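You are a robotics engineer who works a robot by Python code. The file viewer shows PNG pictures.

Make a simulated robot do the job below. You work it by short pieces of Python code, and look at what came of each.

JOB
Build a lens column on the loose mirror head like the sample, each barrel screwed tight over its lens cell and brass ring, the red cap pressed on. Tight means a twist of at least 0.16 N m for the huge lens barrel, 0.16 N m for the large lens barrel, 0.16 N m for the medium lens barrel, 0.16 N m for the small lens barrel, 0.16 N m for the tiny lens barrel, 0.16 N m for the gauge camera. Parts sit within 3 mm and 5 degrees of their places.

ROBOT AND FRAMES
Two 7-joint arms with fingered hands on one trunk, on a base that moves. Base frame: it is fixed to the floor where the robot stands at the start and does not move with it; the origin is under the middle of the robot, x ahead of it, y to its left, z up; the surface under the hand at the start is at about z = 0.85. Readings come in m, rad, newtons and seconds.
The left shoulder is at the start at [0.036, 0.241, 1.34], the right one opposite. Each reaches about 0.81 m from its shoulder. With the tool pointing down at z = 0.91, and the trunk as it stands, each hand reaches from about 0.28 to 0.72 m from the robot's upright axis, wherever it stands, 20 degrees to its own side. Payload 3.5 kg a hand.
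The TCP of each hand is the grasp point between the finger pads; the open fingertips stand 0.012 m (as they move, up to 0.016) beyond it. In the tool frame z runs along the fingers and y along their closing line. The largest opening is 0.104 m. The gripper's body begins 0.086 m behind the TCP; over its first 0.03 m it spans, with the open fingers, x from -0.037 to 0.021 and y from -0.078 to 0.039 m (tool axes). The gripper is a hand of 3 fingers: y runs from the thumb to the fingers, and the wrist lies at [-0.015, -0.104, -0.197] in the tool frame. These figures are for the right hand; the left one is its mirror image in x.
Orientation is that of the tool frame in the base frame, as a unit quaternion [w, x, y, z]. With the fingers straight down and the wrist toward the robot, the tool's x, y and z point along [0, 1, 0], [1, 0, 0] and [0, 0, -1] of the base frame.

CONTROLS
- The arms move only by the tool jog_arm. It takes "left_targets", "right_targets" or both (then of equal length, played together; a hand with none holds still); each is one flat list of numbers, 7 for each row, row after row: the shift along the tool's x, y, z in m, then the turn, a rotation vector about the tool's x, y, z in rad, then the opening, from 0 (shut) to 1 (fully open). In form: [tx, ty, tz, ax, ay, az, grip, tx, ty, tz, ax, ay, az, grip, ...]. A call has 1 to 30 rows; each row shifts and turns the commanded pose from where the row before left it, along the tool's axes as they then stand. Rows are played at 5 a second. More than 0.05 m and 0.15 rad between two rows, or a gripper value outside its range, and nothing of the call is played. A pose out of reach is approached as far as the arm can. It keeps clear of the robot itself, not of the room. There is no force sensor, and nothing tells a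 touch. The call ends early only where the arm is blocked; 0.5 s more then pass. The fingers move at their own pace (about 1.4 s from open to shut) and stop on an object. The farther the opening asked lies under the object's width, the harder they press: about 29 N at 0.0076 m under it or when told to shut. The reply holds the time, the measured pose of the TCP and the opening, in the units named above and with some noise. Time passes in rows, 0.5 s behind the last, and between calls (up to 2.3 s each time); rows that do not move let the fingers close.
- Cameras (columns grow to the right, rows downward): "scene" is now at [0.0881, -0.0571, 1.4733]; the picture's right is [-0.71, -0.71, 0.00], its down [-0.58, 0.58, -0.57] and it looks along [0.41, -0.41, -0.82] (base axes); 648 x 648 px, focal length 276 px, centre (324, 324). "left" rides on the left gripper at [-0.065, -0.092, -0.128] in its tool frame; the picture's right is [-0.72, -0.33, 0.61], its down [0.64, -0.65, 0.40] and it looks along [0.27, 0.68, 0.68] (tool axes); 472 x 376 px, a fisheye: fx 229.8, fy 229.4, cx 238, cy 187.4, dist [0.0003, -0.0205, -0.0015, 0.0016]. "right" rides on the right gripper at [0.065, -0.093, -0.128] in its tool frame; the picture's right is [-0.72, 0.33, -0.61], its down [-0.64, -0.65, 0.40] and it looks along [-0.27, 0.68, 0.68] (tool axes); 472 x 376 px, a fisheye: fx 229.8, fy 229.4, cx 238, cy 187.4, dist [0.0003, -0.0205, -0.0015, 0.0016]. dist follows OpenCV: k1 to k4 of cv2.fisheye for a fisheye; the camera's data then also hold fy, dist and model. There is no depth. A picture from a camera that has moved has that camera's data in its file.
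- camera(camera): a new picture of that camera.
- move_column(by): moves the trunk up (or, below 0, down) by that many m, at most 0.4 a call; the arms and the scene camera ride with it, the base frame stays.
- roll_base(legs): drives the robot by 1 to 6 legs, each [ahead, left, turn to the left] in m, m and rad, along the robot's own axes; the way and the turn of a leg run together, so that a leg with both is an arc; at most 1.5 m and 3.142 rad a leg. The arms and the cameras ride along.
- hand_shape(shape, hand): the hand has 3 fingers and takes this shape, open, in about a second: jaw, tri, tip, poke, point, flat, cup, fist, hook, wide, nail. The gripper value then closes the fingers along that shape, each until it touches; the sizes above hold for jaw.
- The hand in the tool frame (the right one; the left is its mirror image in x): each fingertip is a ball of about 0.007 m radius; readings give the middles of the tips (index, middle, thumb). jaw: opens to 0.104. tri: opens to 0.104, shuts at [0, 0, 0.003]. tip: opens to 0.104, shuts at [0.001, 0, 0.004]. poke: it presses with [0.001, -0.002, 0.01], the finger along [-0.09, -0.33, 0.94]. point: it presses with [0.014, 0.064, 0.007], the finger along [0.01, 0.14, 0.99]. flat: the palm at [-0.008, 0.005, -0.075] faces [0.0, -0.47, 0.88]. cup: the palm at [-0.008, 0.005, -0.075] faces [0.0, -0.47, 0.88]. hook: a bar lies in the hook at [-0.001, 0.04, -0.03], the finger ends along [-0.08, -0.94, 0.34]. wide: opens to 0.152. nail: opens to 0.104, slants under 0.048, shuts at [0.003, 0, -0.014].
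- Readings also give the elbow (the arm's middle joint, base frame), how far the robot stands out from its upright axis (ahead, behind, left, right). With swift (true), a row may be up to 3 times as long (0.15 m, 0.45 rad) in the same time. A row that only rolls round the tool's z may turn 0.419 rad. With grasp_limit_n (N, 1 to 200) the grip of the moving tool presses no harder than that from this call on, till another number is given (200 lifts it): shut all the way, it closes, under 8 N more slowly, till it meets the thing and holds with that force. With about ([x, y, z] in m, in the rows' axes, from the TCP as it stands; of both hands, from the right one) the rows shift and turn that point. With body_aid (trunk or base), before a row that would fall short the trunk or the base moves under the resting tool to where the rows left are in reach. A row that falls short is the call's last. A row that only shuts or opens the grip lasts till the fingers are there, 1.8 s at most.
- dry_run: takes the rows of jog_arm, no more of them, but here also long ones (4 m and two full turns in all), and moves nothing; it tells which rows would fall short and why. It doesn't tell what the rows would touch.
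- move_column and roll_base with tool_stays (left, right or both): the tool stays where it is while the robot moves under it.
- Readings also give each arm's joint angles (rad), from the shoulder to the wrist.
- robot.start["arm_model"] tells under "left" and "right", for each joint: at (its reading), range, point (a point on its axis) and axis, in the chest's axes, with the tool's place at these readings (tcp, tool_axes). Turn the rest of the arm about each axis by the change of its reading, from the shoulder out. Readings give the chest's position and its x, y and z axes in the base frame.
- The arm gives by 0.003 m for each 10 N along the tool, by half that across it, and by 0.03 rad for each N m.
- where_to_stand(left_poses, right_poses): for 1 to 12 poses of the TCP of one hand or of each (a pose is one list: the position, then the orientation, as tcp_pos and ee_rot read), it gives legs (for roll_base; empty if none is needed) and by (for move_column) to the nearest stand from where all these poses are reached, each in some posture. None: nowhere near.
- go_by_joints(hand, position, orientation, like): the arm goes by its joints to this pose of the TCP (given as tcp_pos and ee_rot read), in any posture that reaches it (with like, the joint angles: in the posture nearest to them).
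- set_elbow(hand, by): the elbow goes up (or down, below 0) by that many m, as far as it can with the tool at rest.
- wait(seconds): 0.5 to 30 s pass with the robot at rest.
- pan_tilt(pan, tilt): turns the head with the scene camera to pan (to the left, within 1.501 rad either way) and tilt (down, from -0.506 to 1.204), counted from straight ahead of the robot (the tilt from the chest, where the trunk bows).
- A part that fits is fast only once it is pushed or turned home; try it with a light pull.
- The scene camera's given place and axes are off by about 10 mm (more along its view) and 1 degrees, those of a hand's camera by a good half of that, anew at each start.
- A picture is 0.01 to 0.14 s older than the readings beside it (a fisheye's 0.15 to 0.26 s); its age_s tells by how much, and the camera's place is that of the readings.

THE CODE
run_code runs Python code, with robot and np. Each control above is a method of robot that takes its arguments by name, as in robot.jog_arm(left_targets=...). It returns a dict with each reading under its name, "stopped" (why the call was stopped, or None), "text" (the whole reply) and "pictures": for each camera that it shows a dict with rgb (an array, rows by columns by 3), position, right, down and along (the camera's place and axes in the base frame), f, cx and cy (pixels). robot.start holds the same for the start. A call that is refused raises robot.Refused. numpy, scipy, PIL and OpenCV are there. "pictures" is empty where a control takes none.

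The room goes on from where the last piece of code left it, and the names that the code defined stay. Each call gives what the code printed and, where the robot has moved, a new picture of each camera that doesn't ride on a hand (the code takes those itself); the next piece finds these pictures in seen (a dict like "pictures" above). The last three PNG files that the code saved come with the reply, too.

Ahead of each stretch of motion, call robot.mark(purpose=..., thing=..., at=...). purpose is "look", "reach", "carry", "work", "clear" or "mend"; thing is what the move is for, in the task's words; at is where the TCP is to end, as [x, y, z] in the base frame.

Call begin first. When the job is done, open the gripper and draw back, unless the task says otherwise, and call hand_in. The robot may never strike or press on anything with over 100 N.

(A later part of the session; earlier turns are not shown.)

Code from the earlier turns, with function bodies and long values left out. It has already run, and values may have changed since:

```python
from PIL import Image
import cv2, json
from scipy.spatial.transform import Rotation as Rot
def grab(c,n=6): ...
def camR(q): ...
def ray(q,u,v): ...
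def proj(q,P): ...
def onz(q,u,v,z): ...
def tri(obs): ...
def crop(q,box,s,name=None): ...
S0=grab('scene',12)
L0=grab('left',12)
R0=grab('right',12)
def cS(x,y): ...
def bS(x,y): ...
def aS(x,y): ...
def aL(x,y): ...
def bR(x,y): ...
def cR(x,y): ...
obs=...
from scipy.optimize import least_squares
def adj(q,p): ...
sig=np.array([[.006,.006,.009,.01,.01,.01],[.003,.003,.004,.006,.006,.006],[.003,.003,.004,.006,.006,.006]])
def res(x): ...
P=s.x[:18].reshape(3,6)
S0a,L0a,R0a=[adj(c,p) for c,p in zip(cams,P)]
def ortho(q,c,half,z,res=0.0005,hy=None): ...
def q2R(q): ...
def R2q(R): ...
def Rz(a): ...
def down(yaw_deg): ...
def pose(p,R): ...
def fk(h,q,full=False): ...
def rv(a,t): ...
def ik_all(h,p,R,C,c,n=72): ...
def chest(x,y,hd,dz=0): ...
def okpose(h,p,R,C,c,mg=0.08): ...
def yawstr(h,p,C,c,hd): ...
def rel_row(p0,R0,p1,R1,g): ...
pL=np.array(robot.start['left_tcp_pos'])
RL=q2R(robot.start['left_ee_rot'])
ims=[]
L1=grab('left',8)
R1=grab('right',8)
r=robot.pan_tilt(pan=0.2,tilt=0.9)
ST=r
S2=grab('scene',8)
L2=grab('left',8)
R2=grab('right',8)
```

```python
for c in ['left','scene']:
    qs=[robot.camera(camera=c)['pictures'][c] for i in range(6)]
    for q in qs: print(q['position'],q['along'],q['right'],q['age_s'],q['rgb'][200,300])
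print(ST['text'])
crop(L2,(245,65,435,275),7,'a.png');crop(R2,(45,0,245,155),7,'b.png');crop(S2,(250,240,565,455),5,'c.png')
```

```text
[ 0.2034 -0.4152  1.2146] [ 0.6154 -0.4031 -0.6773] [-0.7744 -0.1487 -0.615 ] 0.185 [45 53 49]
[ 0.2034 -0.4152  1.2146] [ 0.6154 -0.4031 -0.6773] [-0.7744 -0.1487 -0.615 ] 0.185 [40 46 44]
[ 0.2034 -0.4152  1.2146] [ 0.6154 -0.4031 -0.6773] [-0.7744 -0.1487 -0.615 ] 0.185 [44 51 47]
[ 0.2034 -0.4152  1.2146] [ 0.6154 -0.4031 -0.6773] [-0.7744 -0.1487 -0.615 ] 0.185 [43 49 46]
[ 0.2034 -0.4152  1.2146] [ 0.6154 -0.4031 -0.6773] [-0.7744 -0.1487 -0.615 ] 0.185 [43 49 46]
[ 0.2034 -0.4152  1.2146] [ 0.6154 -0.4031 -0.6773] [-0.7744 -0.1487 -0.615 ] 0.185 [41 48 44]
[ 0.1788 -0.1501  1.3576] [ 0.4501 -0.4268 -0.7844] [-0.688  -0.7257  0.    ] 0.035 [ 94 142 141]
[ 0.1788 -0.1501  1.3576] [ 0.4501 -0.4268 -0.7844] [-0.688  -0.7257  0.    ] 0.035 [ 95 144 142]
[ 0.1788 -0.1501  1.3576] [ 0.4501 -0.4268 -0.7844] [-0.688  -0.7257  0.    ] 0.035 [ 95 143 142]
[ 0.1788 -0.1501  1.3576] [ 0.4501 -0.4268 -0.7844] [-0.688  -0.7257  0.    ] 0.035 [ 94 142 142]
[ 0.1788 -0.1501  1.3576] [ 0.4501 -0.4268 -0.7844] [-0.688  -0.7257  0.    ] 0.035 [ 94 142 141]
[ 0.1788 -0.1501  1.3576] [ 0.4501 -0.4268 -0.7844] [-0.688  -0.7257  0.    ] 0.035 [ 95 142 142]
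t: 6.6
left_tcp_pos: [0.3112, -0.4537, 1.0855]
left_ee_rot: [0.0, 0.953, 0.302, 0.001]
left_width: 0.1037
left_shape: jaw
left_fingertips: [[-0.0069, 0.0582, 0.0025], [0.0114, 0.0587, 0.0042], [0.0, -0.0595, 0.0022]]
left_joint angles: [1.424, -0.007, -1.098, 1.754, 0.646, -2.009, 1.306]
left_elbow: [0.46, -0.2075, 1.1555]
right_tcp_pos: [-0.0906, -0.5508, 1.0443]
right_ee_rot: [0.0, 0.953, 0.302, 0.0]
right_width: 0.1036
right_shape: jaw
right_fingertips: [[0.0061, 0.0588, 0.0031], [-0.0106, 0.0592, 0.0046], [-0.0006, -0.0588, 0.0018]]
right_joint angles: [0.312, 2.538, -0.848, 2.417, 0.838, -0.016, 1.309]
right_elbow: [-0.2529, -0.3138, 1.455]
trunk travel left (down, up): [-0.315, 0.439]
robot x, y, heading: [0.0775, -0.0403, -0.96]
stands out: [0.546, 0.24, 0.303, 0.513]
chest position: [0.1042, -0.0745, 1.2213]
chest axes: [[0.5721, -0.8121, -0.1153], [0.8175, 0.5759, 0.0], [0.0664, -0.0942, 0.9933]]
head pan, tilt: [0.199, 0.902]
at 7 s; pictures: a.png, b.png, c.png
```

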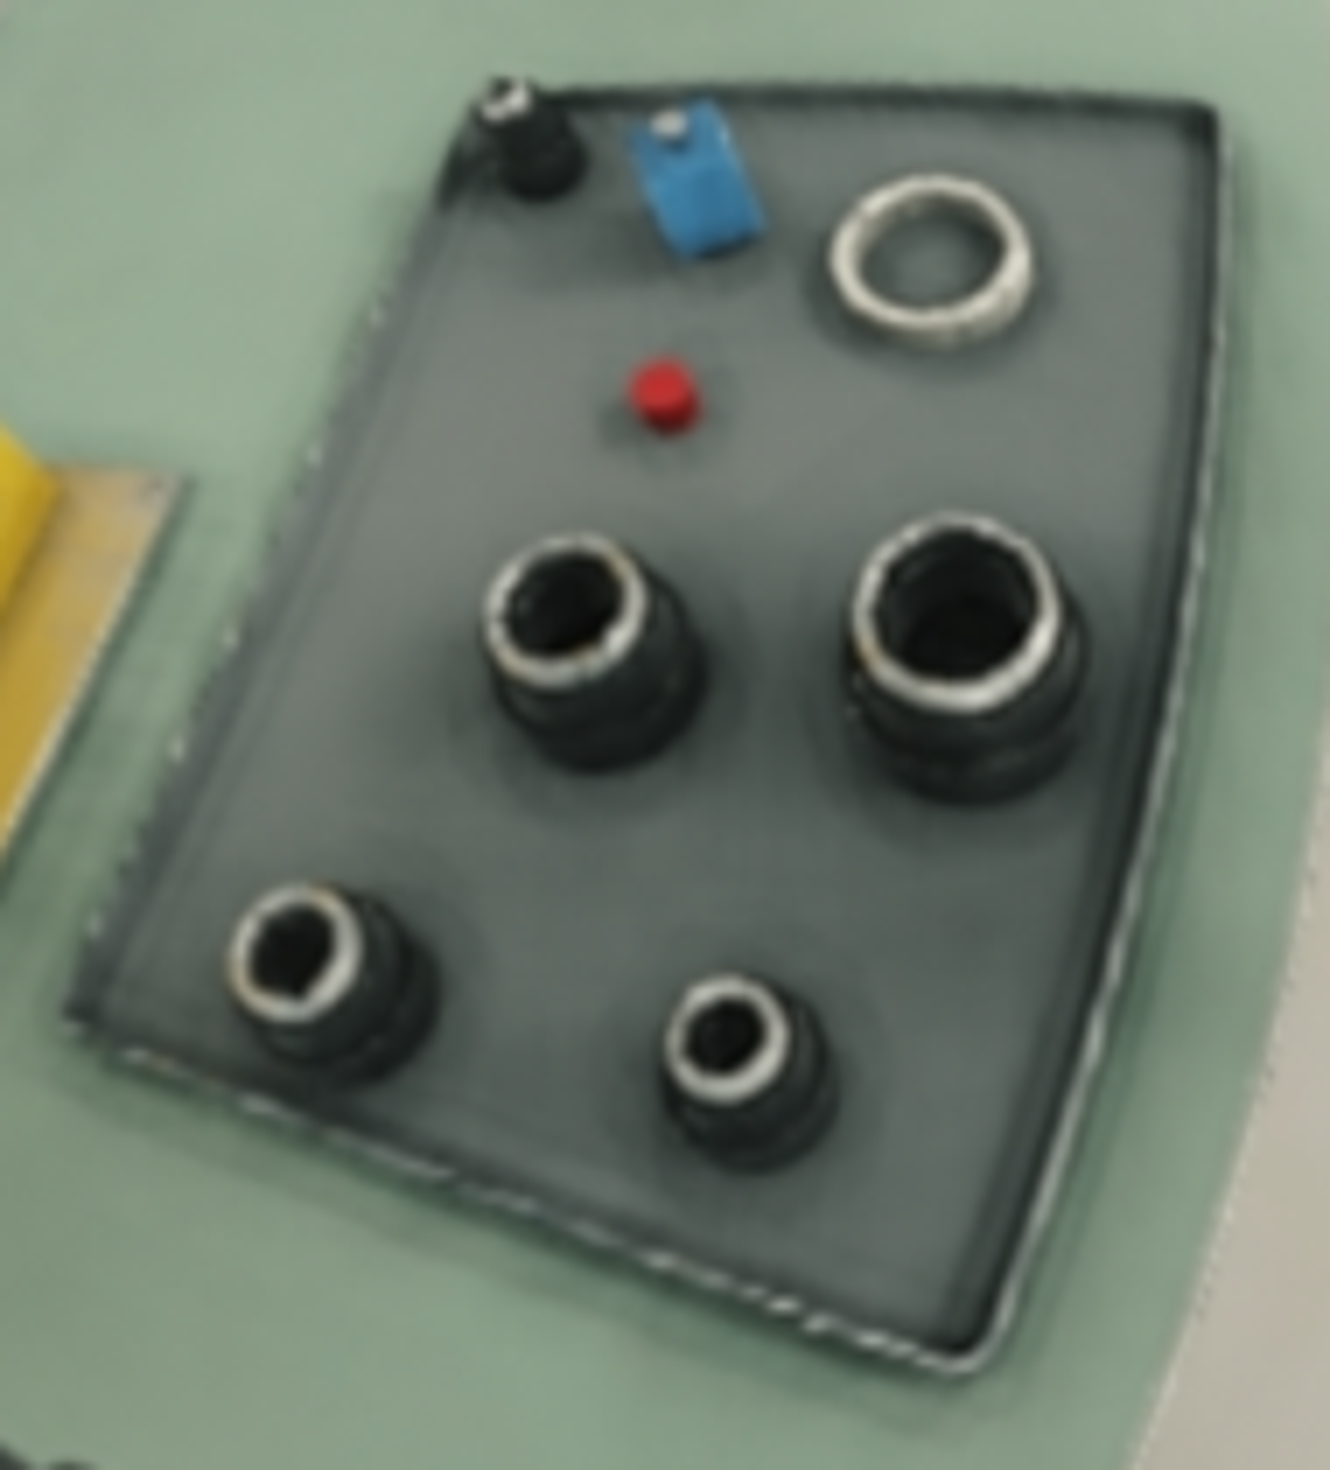

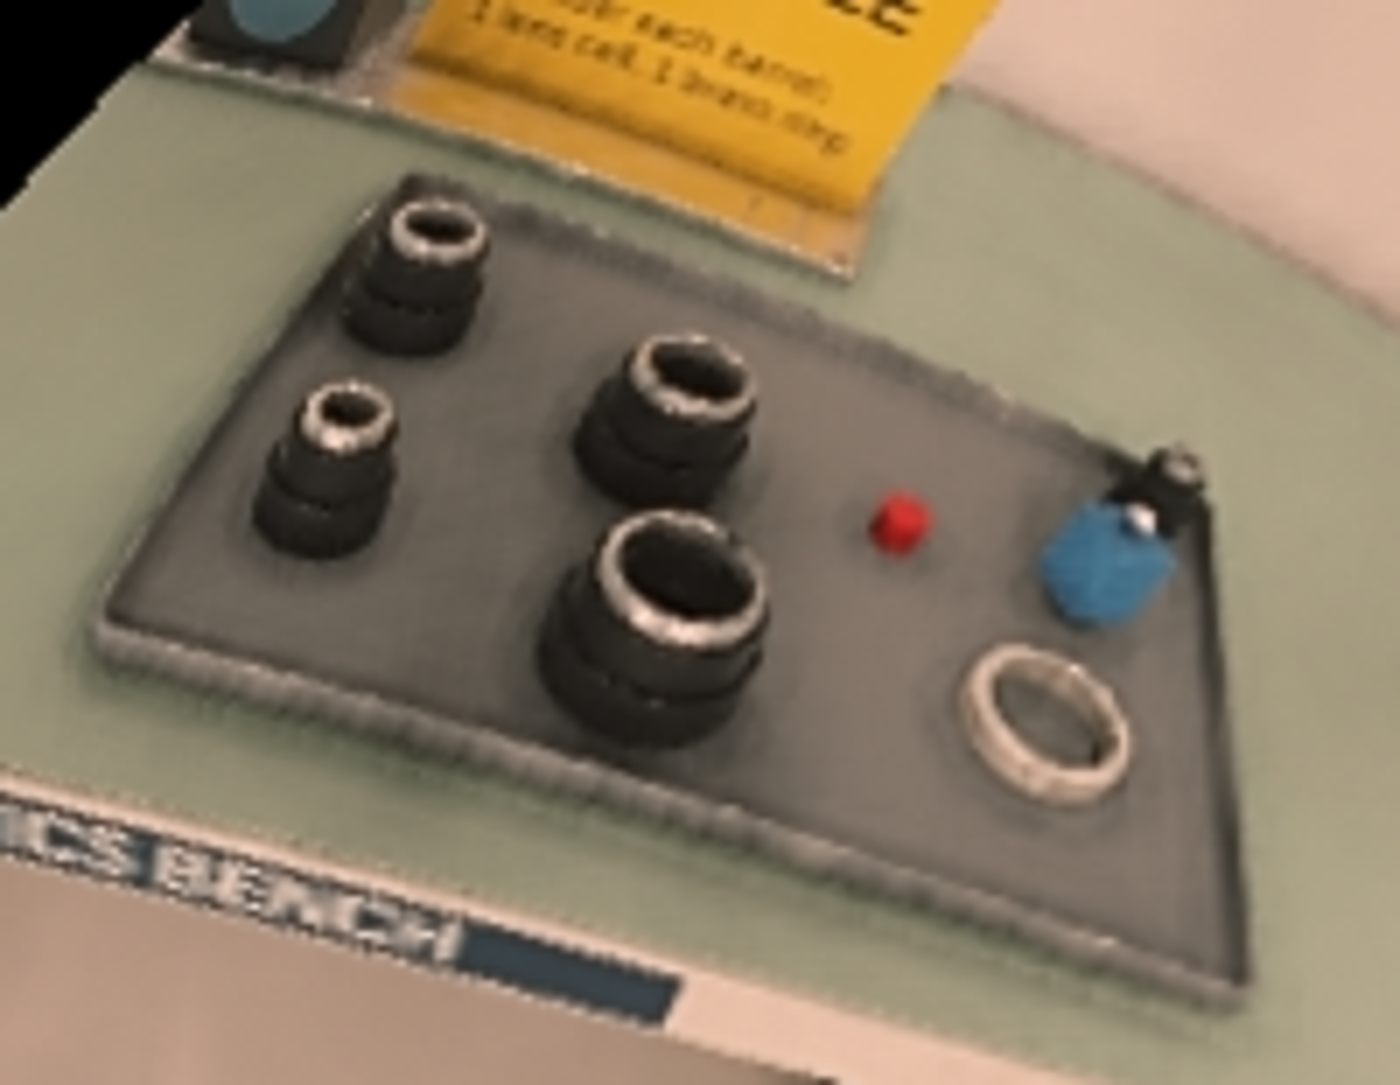

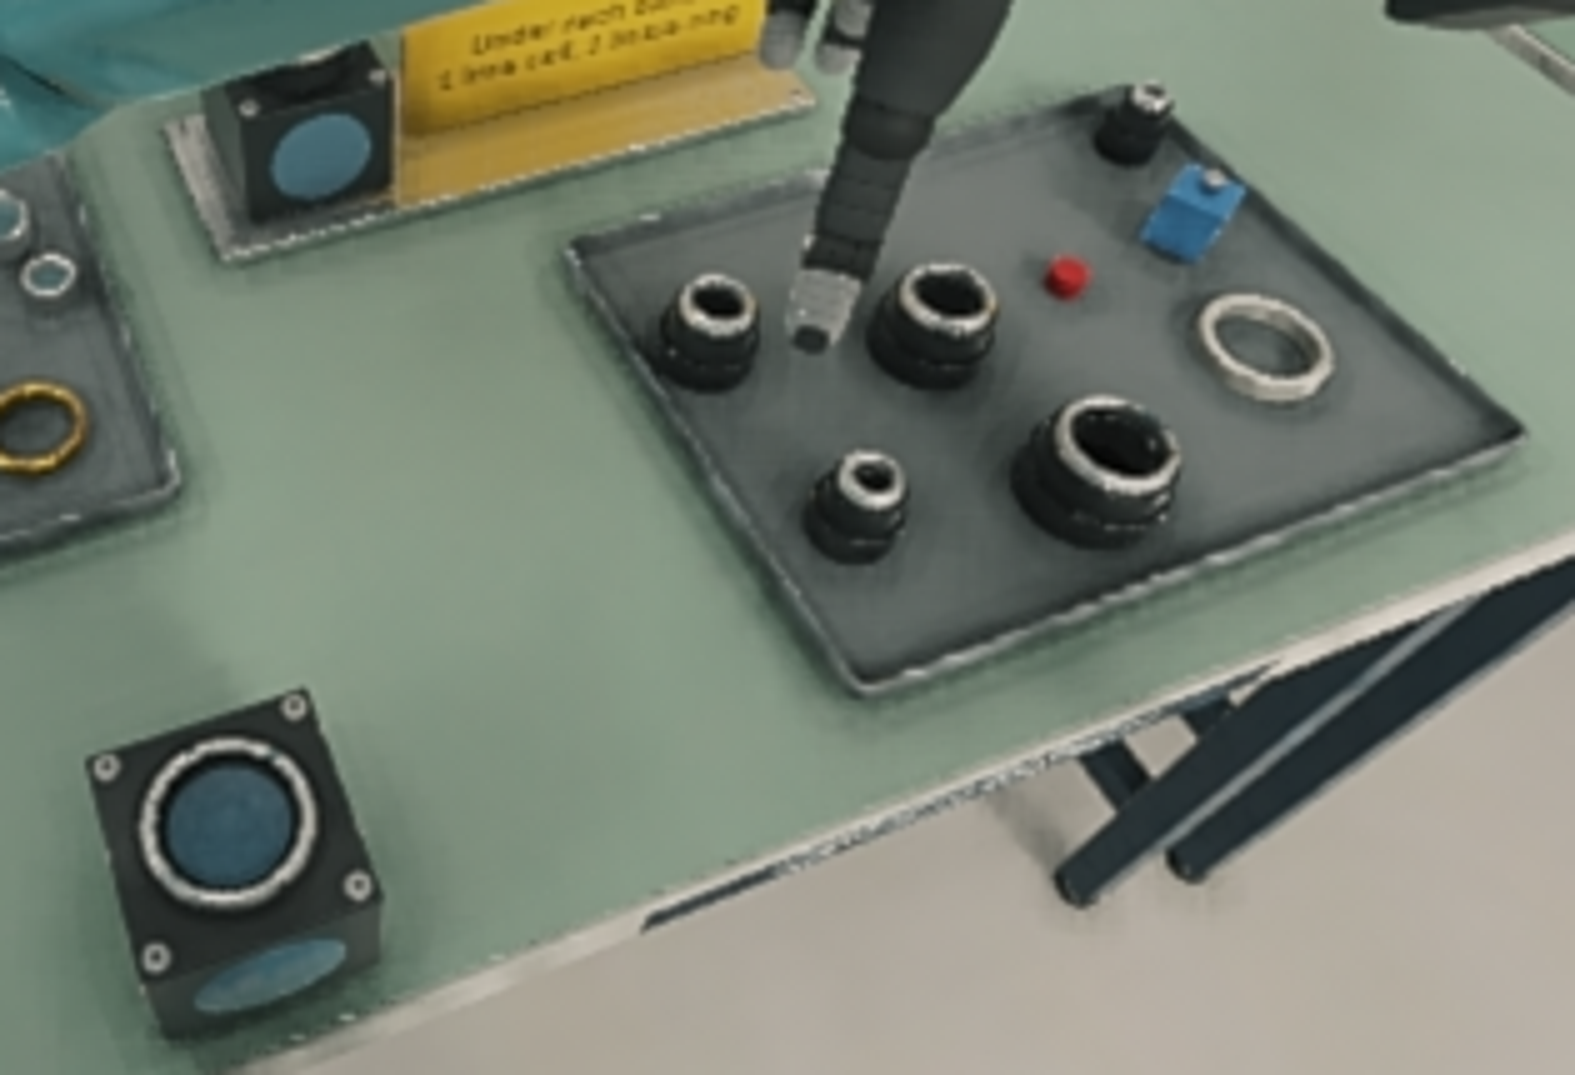

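```python
for q,c in [(S0,'scene'),(S2,'scene'),(L0,'left'),(L1,'left'),(L2,'left'),(R0,'right'),(R1,'right'),(R2,'right')]: q['cam']=c
def mk(q,x0,y0,s): return lambda x,y:(q,x0+x/s,y0+y/s)
l2=mk(L2,245,65,7); r2=mk(R2,45,0,7); s2=mk(S2,250,240,5); l2f=mk(L2,0,0,3); l1f=mk(L1,0,0,3)
add={
'barA':[l2(955,610),r2(682,572),s2(1118,441),l1f(1165,553)],
'barB':[l2(565,608),r2(693,372),s2(948,296),l1f(1032,546)],
'barC':[l2(294,952),r2(439,226),s2(717,299),bS(284,374),l1f(940,665)],
'barD':[l2(726,1037),r2(349,409),s2(872,476),l1f(1087,702)],
'barE':[l2(505,97),r2(1184,465),s2(1152,96),l1f(1005,335)],
'cam':[l2(668,122),r2(1143,516),s2(1214,177),l1f(1069,357)],
'cap':[l2(660,387),r2(903,513),s2(1070,270)],
'white2':[l2(929,252),r2(1050,716),s2(1268,343),bS(982,415)],
'scrA':[s2(106,768)],'scrB':[s2(294,706),l1f(910,1089)],'scrC':[s2(358,884)],'scrD':[s2(156,957)],'neck':[s2(228,822)],
'sampscr':[s2(249,106)],'sampscr2':[s2(377,76),l1f(691,707)],'cellD':[s2(48,274),l2f(547,892)],
'ringB':[l2f(602,988),l1f(710,984)],'ringC':[l2f(536,979),l1f(644,980)],'ringE':[l2f(473,993),l1f(578,997)],'ringD':[l2f(400,917),l1f(493,929)],
'ringA':[l2f(452,826)],'white1':[l2f(435,934),l1f(535,946)],'blue':[l2f(579,1078),l1f(689,1064)],'cellA':[l2f(498,1097),l1f(608,1086)],
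'cellC':[l2f(456,1052),l1f(561,1050)],'cellB':[l2f(509,879)],'hole':[l2f(369,938),l1f(455,950)],
}
for k,v in add.items(): obs.setdefault(k,[]); obs[k]=obs[k]+v
CAL={'scene':P[0].copy(),'left':P[1].copy(),'right':P[2].copy()}
def BA(obs,groups=(),sp=0.3,vs=(0.0004,0.001),verbose=True):
    keys=list(obs); views=[]
    for k in keys:
        for q,_,_ in obs[k]:
            if not any(q is v for v in views): views.append(q)
    vi={id(v):i for i,v in enumerate(views)}; names=['scene','left','right']
    X0=np.array([tri([(adj(q,CAL[q['cam']]),u,v) for q,u,v in obs[k]])[0] for k in keys])
    per=[[] for _ in views]
    for j,k in enumerate(keys):
        for q,u,v in obs[k]: per[vi[id(q)]].append((j,u,v))
    per=[np.array(p) for p in per]; nv=len(views)
    def res(x):
        Pm=x[:18].reshape(3,6);V=x[18:18+6*nv].reshape(-1,6);X=x[18+6*nv:].reshape(-1,3)
        r=[(Pm/sig).ravel(),(V/np.repeat(vs,3)).ravel()]
        for q,p,vv in zip(views,per,V):
            r.append(((proj(adj(q,Pm[names.index(q['cam'])]+vv),X[p[:,0].astype(int)])-p[:,1:])/sp).ravel())
        for g in groups:
            z=np.array([X[keys.index(k)][2] for k in g]); r.append((z-z.mean())/0.0004)
        return np.concatenate(r)
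    s=least_squares(res,np.r_[np.concatenate([CAL[n] for n in names]),np.zeros(6*nv),X0.ravel()],loss='soft_l1',x_scale=1e-3)
    Pm=s.x[:18].reshape(3,6);X=dict(zip(keys,s.x[18+6*nv:].reshape(-1,3)))
    cov=np.linalg.inv(s.jac.T@s.jac);sd=np.sqrt(np.diag(cov))
    if verbose:
        print('cost',s.cost,len(s.fun));print(np.round(Pm,4));print(np.round(sd[:18].reshape(3,6),4))
        for j,k in enumerate(keys): print(k,np.round(X[k],4),np.round(sd[18+6*nv+3*j:][:3]*1000,1))
    return dict(zip(names,Pm)),X
G=[['scrA','scrB','scrC','scrD'],['ringA','ringB','ringC','ringD','ringE'],['cellA','cellB','cellC','cellD','cellE']]
CAL,X1=BA(obs,G)
```

```text
cost 43.394949005090524 338
[[-0.0002 -0.0009 -0.0057 -0.0099  0.0042 -0.0024]
 [ 0.0021  0.0001 -0.0003 -0.0017 -0.0078 -0.006 ]
 [ 0.0055  0.0017  0.0003 -0.0006  0.0117 -0.0057]]
[[0.0014 0.0025 0.0024 0.0031 0.0025 0.003 ]
 [0.0021 0.0018 0.0024 0.0029 0.0025 0.0027]
 [0.0024 0.0019 0.0023 0.0027 0.0036 0.0028]]
scrA [ 0.3734 -0.2167  0.9284] [1.7 1.5 3.4]
scrB [ 0.3473 -0.2766  0.9285] [1.7 1.6 3.4]
scrC [ 0.2872 -0.2509  0.9284] [1.4 1.4 3.4]
scrD [ 0.3134 -0.1907  0.9286] [1.4 1.3 3.4]
neck [ 0.3312 -0.2341  0.9284] [1.6 1.5 3.5]
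hole [ 0.9518 -0.2198  0.8593] [4.6 3.4 4. ]
ringA [ 0.7928 -0.3841  0.8691] [3.6 3.  3.5]
ringB [ 0.5539 -0.3003  0.869 ] [2.4 2.2 3.5]
ringC [ 0.6256 -0.2848  0.8692] [2.7 2.4 3.5]
ringD [ 0.8633 -0.2719  0.8692] [3.7 3.1 3.5]
ringE [ 0.7069 -0.2432  0.8692] [3.  2.6 3.5]
cellA [ 0.6379 -0.1711  0.8769] [2.6 2.3 3.5]
cellB [ 0.6726 -0.3565  0.8768] [3.  2.6 3.5]
cellC [ 0.7082 -0.1829  0.8768] [2.9 2.6 3.5]
cellD [ 0.6198 -0.3568  0.8768] [2.8 2.5 3.5]
cellE [ 0.7917 -0.184   0.8768] [3.3 2.9 3.5]
blue [ 0.557 -0.226  0.873] [2.4 2.1 3.5]
white1 [ 0.7803 -0.2768  0.8727] [3.6 2.9 3.8]
barA [ 0.2114 -0.6177  0.8992] [2.1 2.3 3.3]
barB [ 0.3063 -0.6395  0.8993] [2.4 2.5 3.4]
barD [ 0.2714 -0.5262  0.9004] [2.  2.  3.3]
barE [ 0.313  -0.847   0.8957] [3.1 3.6 3.6]
cap [ 0.2816 -0.7248  0.8731] [2.6 3.  3.5]
cam [ 0.2587 -0.7936  0.9076] [2.8 3.2 3.5]
sampscr [ 0.5884 -0.4631  0.9379] [2.9 2.6 3.5]
sampscr2 [ 0.5647 -0.5241  0.9362] [2.9 2.7 3.5]
barC [ 0.3761 -0.5587  0.8997] [2.4 2.3 3.4]
white2 [ 0.1944 -0.7539  0.8699] [2.6 3.2 3.6]
at 7 s; pictures: none, as the robot has not moved
```

```python
from scipy.spatial.transform import Slerp
def cal(q): return adj(q,CAL[q['cam']])
VIEWS={}
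def look(c,n=6,name=None):
    q=grab(c,n); q['cam']=c
    if c!='scene': q['tips']=np.array(ST[c+'_fingertips']); q['tcp_read']=(np.array(ST[c+'_tcp_pos']),q2R(ST[c+'_ee_rot']))
    if name: VIEWS[name]=q
    return q
# nominal mount of the hand cameras, from the start readings
MOUNT={}
for h,q in [('left',L0),('right',R0)]:
    Rt=q2R(robot.start[h+'_ee_rot']); MOUNT[h]=(np.array([-0.065,-0.092,-0.128]) if h=='left' else np.array([0.065,-0.093,-0.128]),Rt.T@camR(q))
def tool_of(q):
    t,Rm=MOUNT[q['cam']]; R=camR(q)@Rm.T; return q['position']-R@t,R
def yaw_of(R): return np.degrees(np.arctan2(R[1,1],R[0,1]))
def tilt_of(R): return np.round(np.degrees(Rot.from_matrix(R@down(yaw_of(R)).T).as_rotvec()[:2]),2)
CMD={}
def sync(h,g=None):
    p,R=tool_of(look(h,1)); CMD[h]=[p,R,g if g is not None else CMD.get(h,[0,0,1.0])[2]]
sync('left');sync('right')
for h in CMD: print(h,np.round(CMD[h][0],4),yaw_of(CMD[h][1]),tilt_of(CMD[h][1]))
def plan(h,wps,v=0.04,w=0.12,blend=0.04,nmin=1,ease=True,start=None):
    """wps: list of (p,R,g); None keeps. returns list of absolute (p,R,g), one a row"""
    cur=list(start or CMD[h]); K=[cur]
    for wp in wps:
        cur=[np.array(wp[0],float) if wp[0] is not None else cur[0], wp[1] if wp[1] is not None else cur[1], wp[2] if wp[2] is not None else cur[2]]; K.append(cur)
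    L=[max(np.linalg.norm(b[0]-a[0])/v,Rot.from_matrix(a[1].T@b[1]).magnitude()/w,1e-6) for a,b in zip(K,K[1:])]
    s=np.r_[0,np.cumsum(L)]; M=600; u=np.linspace(0,s[-1],M)
    Pp=np.stack([np.interp(u,s,[k[0][i] for k in K]) for i in range(3)],1); g=np.interp(u,s,[k[2] for k in K])
    Q=Slerp(s,Rot.from_matrix([k[1] for k in K]))(u).as_quat()
    for i in range(1,M):
        if Q[i]@Q[i-1]<0: Q[i]*=-1
    if len(K)>2 and blend>0:
        k=int(min(blend/v,min(L[0],L[-1]))/s[-1]*M)
        if k>1:
            def sm(A):
                B=np.r_[2*A[0]-A[k:0:-1],A,2*A[-1]-A[-2:-k-2:-1]]
                return np.stack([np.convolve(B[:,i],np.ones(2*k+1)/(2*k+1),'valid') for i in range(A.shape[1])],1)
            Pp=sm(Pp);Q=sm(Q)
    n=max(nmin,int(np.ceil(s[-1]+(1.5 if ease and s[-1]>1.2 else 0))))
    wt=np.ones(n)
    if ease and n>=3: wt[0]=0.55;wt[-1]=0.35; wt[-2]=0.8 if n>3 else 1
    f=np.cumsum(wt)/wt.sum()*(M-1); idx=np.arange(M); out=[]
    for x in f:
        q=np.array([np.interp(x,idx,Q[:,i]) for i in range(4)])
        out.append((np.array([np.interp(x,idx,Pp[:,i]) for i in range(3)]),Rot.from_quat(q).as_matrix(),float(np.clip(np.interp(x,idx,g),0,1))))
    out[-1]=tuple(K[-1]); return out
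def rows_of(h,seq):
    p,R,_=CMD[h]; o=[]
    for p1,R1,g in seq: o+=rel_row(p,R,p1,R1,g); p,R=p1,R1
    return [float(x) for x in o]
def pad(a,n): return list(a)+[a[-1]]*(n-len(a))
def dry(**seqs):
    n=max(len(s) for s in seqs.values())
    print(n,'rows:',robot.dry_run(**{h+'_targets':rows_of(h,pad(s,n)) for h,s in seqs.items()})['text'].split('\n')[0][:600])
def show(h):
    p=np.array(ST[h+'_tcp_pos']);R=q2R(ST[h+'_ee_rot']); pc,Rc=tool_of(look(h,1))
    print(h,'t',ST['t'],'cmd',np.round(CMD[h][0],4),'read-cmd',np.round((p-CMD[h][0])*1e3,1),'cam-cmd',np.round((pc-CMD[h][0])*1e3,1),'rot',np.round(np.degrees(Rot.from_matrix(Rc@CMD[h][1].T).as_rotvec()),2),'yaw %.1f'%yaw_of(Rc),'w',ST[h+'_width'])
    print('   tips',ST[h+'_fingertips'],'q',ST[h+'_joint angles'],'elb',ST[h+'_elbow'])
def go(quiet=False,opts={},**seqs):
    global ST
    n=max(len(s) for s in seqs.values()); seqs={h:pad(s,n) for h,s in seqs.items()}
    for i in range(0,n,30):
        r=robot.jog_arm(**{h+'_targets':rows_of(h,s[i:i+30]) for h,s in seqs.items()},**opts); ST=r
        for h,s in seqs.items(): CMD[h]=list(s[i:i+30][-1])
        extra=[l for l in r['text'].split('\n') if not l.startswith(('t:','left_','right_','trunk','robot x','stands','chest','head'))]
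        if r['stopped'] or extra: print('STOPPED',r['stopped'],extra)
        if r['stopped']: break
    if not quiet:
        for h in seqs: show(h)
    return not r['stopped']
s1=plan('left',[([0.45,-0.30,1.02],down(-50),0.8)]); dry(left=s1)
dry(left=s1+plan('left',[([0.638,-0.171,0.93],down(-35),0.7),([0.638,-0.171,0.872],None,None)],start=s1[-1]))
Q=[L0,L2,S2]
Image.fromarray(np.vstack([np.hstack([ortho(cal(q),X1[k],0.04,X1[k][2],0.0004) for k in ks]) for q,ks in [(L0,['cellA','cellB','cellC','cellD','cellE','white1','blue']),(L0,['ringA','ringB','ringC','ringD','ringE','neck','neck']),(L2,['barA','barB','barC','barD','barE','white2','cap']),(S2,['barA','barB','barC','barD','barE','white2','neck'])]])).save('a.png')
```

```text
left [ 0.3099 -0.4529  1.0869] -54.755838763801066 [-0.05 -0.13]
right [-0.0907 -0.551   1.0442] -54.99574524571664 [0.02 0.02]
7 rows: every row is in reach
17 rows: every row is in reach
at 7 s; pictures: scene, a.png
```

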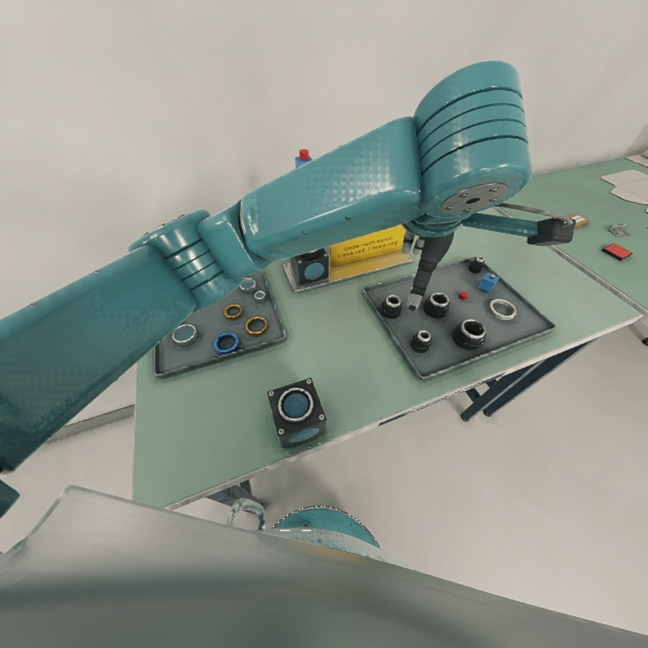

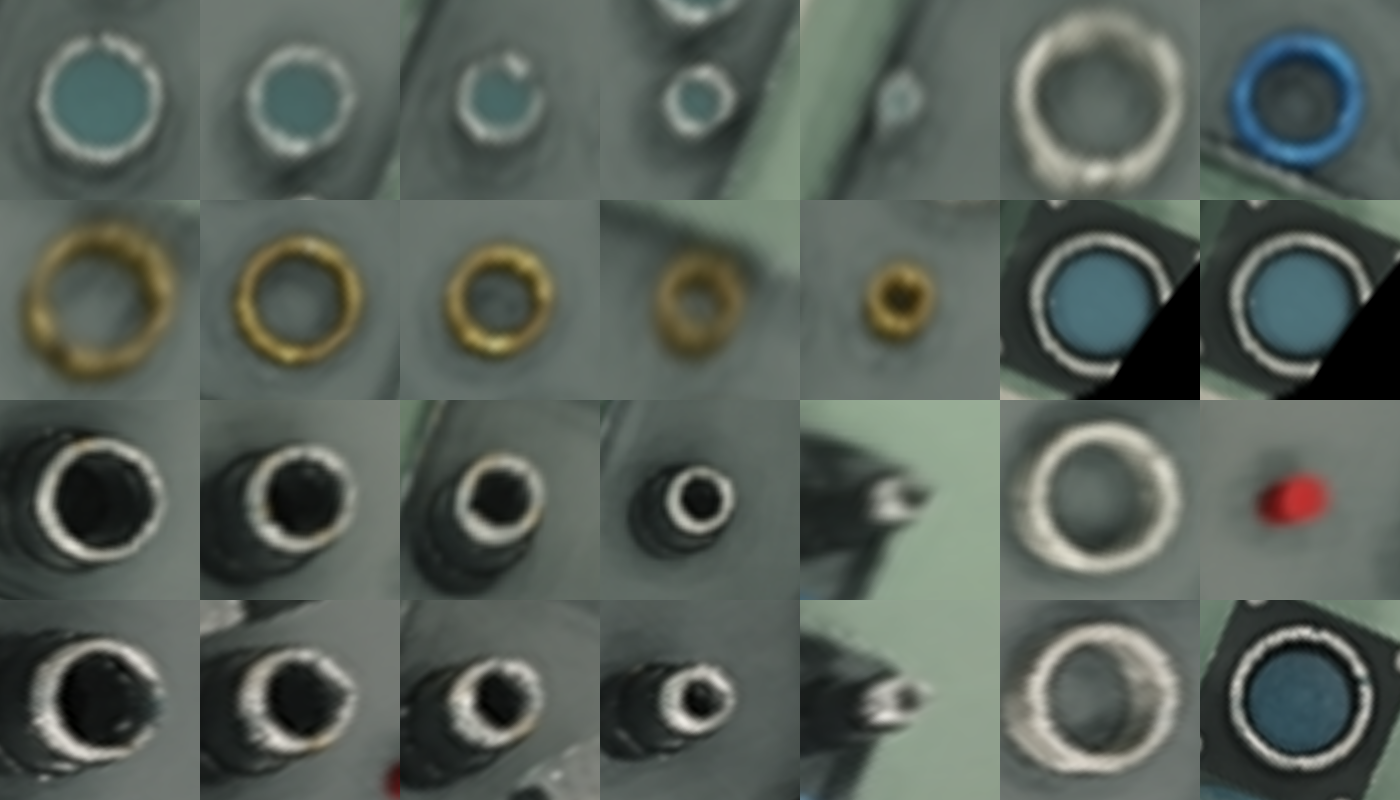

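```python
robot.mark(purpose="reach",thing="huge lens cell",at=[0.638,-0.171,0.873])
go(left=plan('left',[([0.50,-0.275,1.0],down(-43),0.8)]))
q=look('left',8,'L3'); crop(q,(0,0,472,376),3,'a.png')
go(left=plan('left',[([0.638,-0.171,0.915],down(-35),0.68)]))
q=look('left',8,'L4'); crop(q,(0,0,472,376),3,'b.png')
look('scene',8,'S4'); show('right')
```

```text
STOPPED None ["left joints allow a turn about the tool's z of: [4.363, -1.396]"]
left t 8.9 cmd [ 0.5   -0.275  1.   ] read-cmd [-2.1 -0.2 -1.8] cam-cmd [-2.2 -1.3 -1.4] rot [-0.08 -0.03 -0.07] yaw -43.1 w 0.0846
   tips [[-0.0063, 0.0462, 0.0039], [0.0109, 0.0476, 0.004], [0.0003, -0.0471, 0.0035]] q [1.449, 0.949, -1.403, 2.375, 0.806, -1.663, 1.559] elb [0.6097, 0.0213, 1.1747]
STOPPED None ["left joints allow a turn about the tool's z of: [3.84, -1.92]"]
left t 10.7 cmd [ 0.638 -0.171  0.915] read-cmd [-1.8 -1.1 -1.7] cam-cmd [-2.3 -1.2 -2.2] rot [ 0.04  0.3  -0.37] yaw -35.4 w 0.0733
   tips [[-0.0056, 0.0422, 0.0045], [0.0111, 0.0428, 0.0039], [0.0007, -0.0435, 0.0031]] q [1.189, 1.435, -1.454, 2.224, 0.63, -1.124, 1.396] elb [0.5908, 0.1707, 1.1879]
right t 10.7 cmd [-0.0907 -0.551   1.0442] read-cmd [0.1 0.2 0.1] cam-cmd [ 0.   0.1 -0.1] rot [ 0.03 -0.    0.01] yaw -55.0 w 0.1036
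   tips [[0.0061, 0.0588, 0.0031], [-0.0106, 0.0592, 0.0046], [-0.0006, -0.0588, 0.0018]] q [0.311, 2.539, -0.848, 2.417, 0.84, -0.014, 1.309] elb [-0.2529, -0.3138, 1.455]
at 11 s; pictures: scene, a.png, b.png
```

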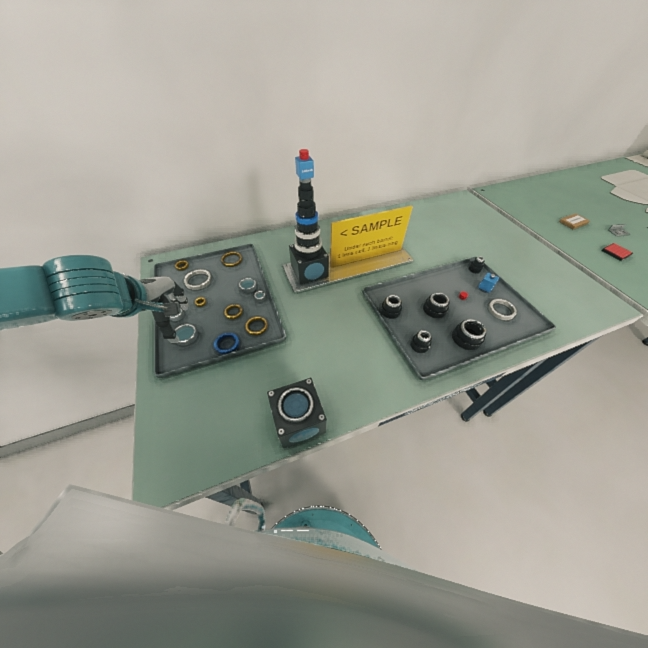

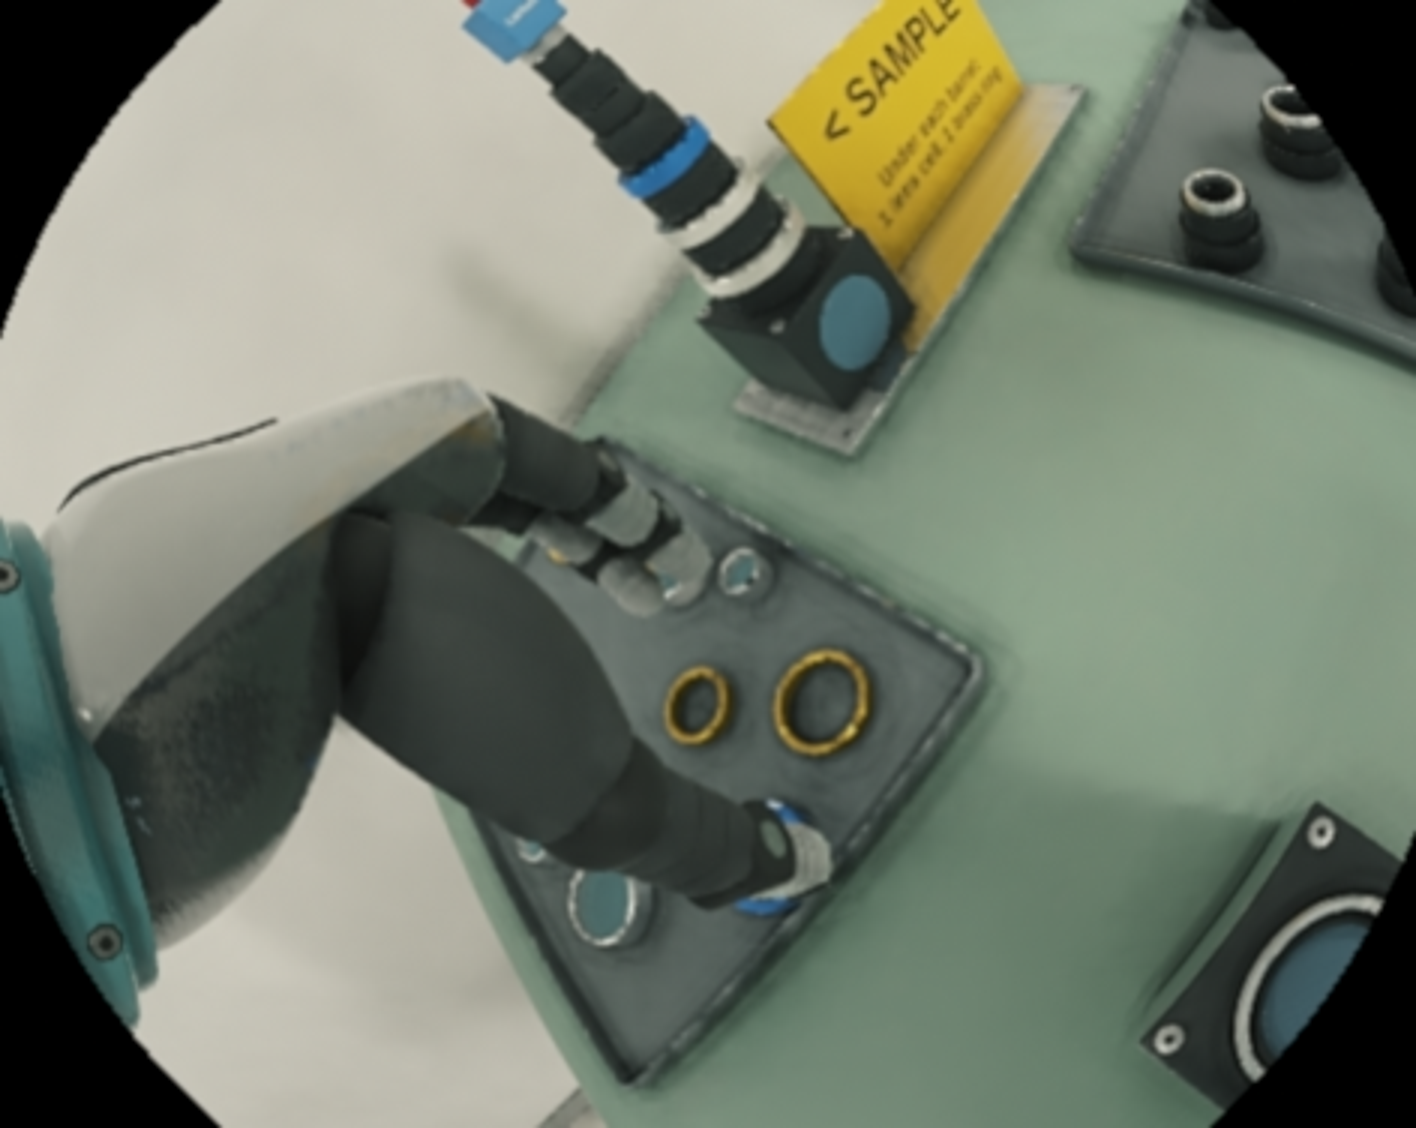

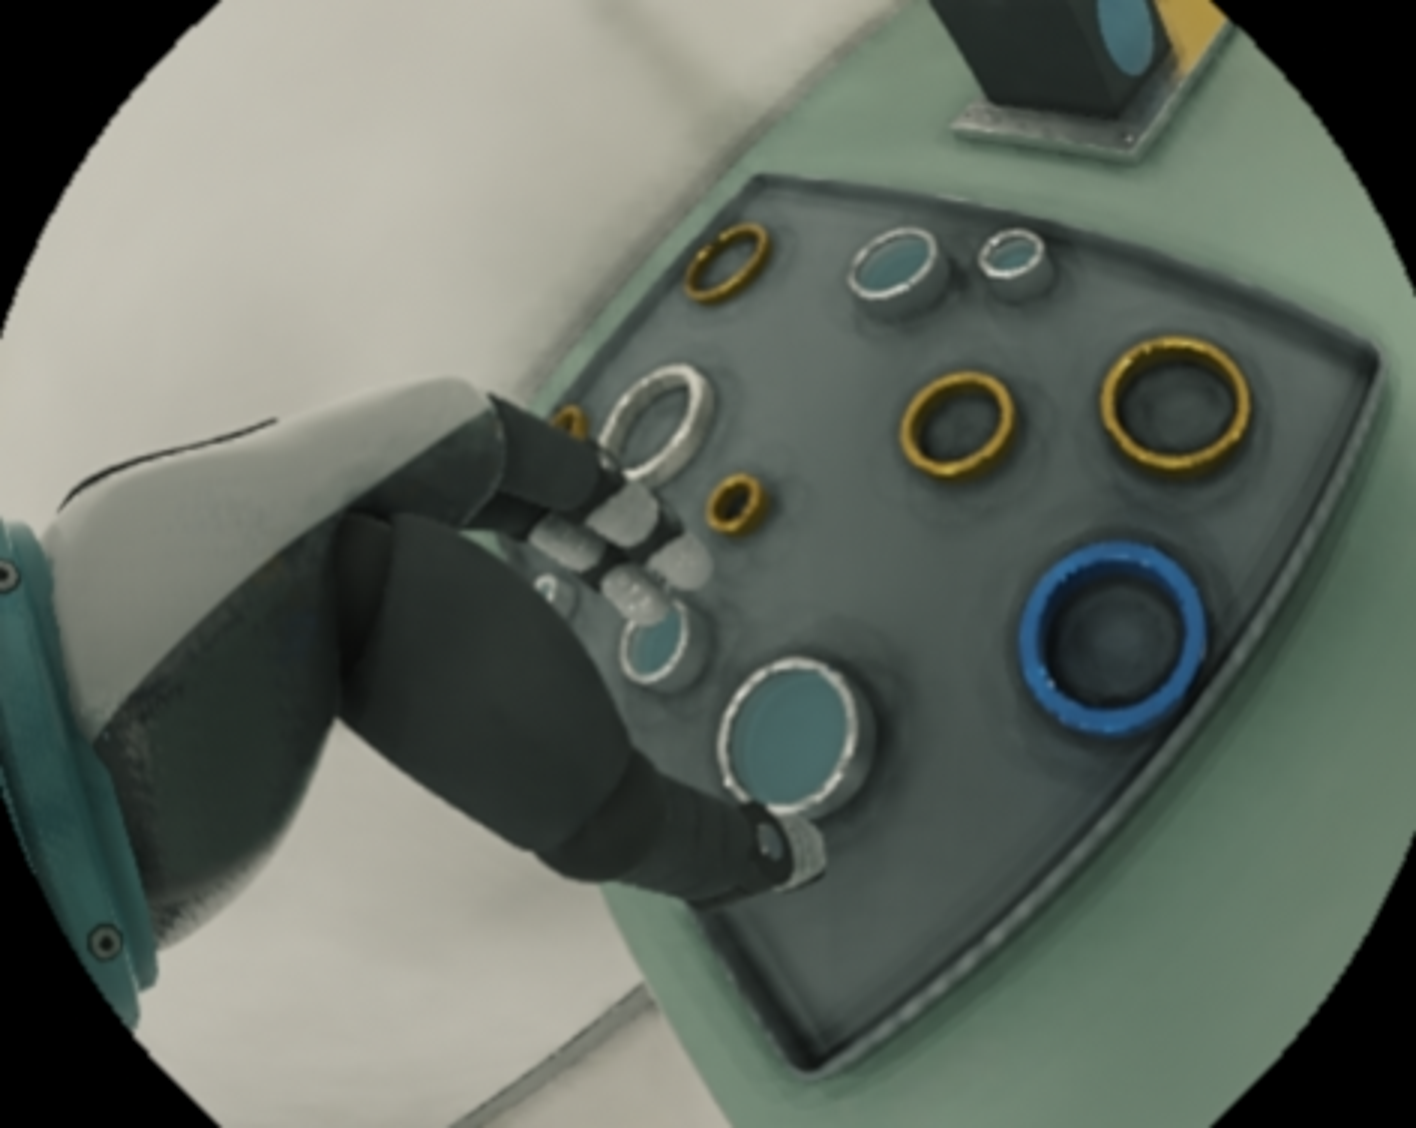

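```python
L3,L4,S4=VIEWS['L3'],VIEWS['L4'],VIEWS['S4']
def gam(q,g=0.6):
    q=dict(q); q['rgb']=(255*(q['rgb']/255.)**g).astype(np.uint8); return q
crop(gam(L3),(145,0,315,160),8,'a.png');crop(L4,(190,160,320,310),9,'b.png');crop(L4,(265,60,435,255),7,'c.png')
```

```text
at 11 s; pictures: a.png, b.png, c.png
```

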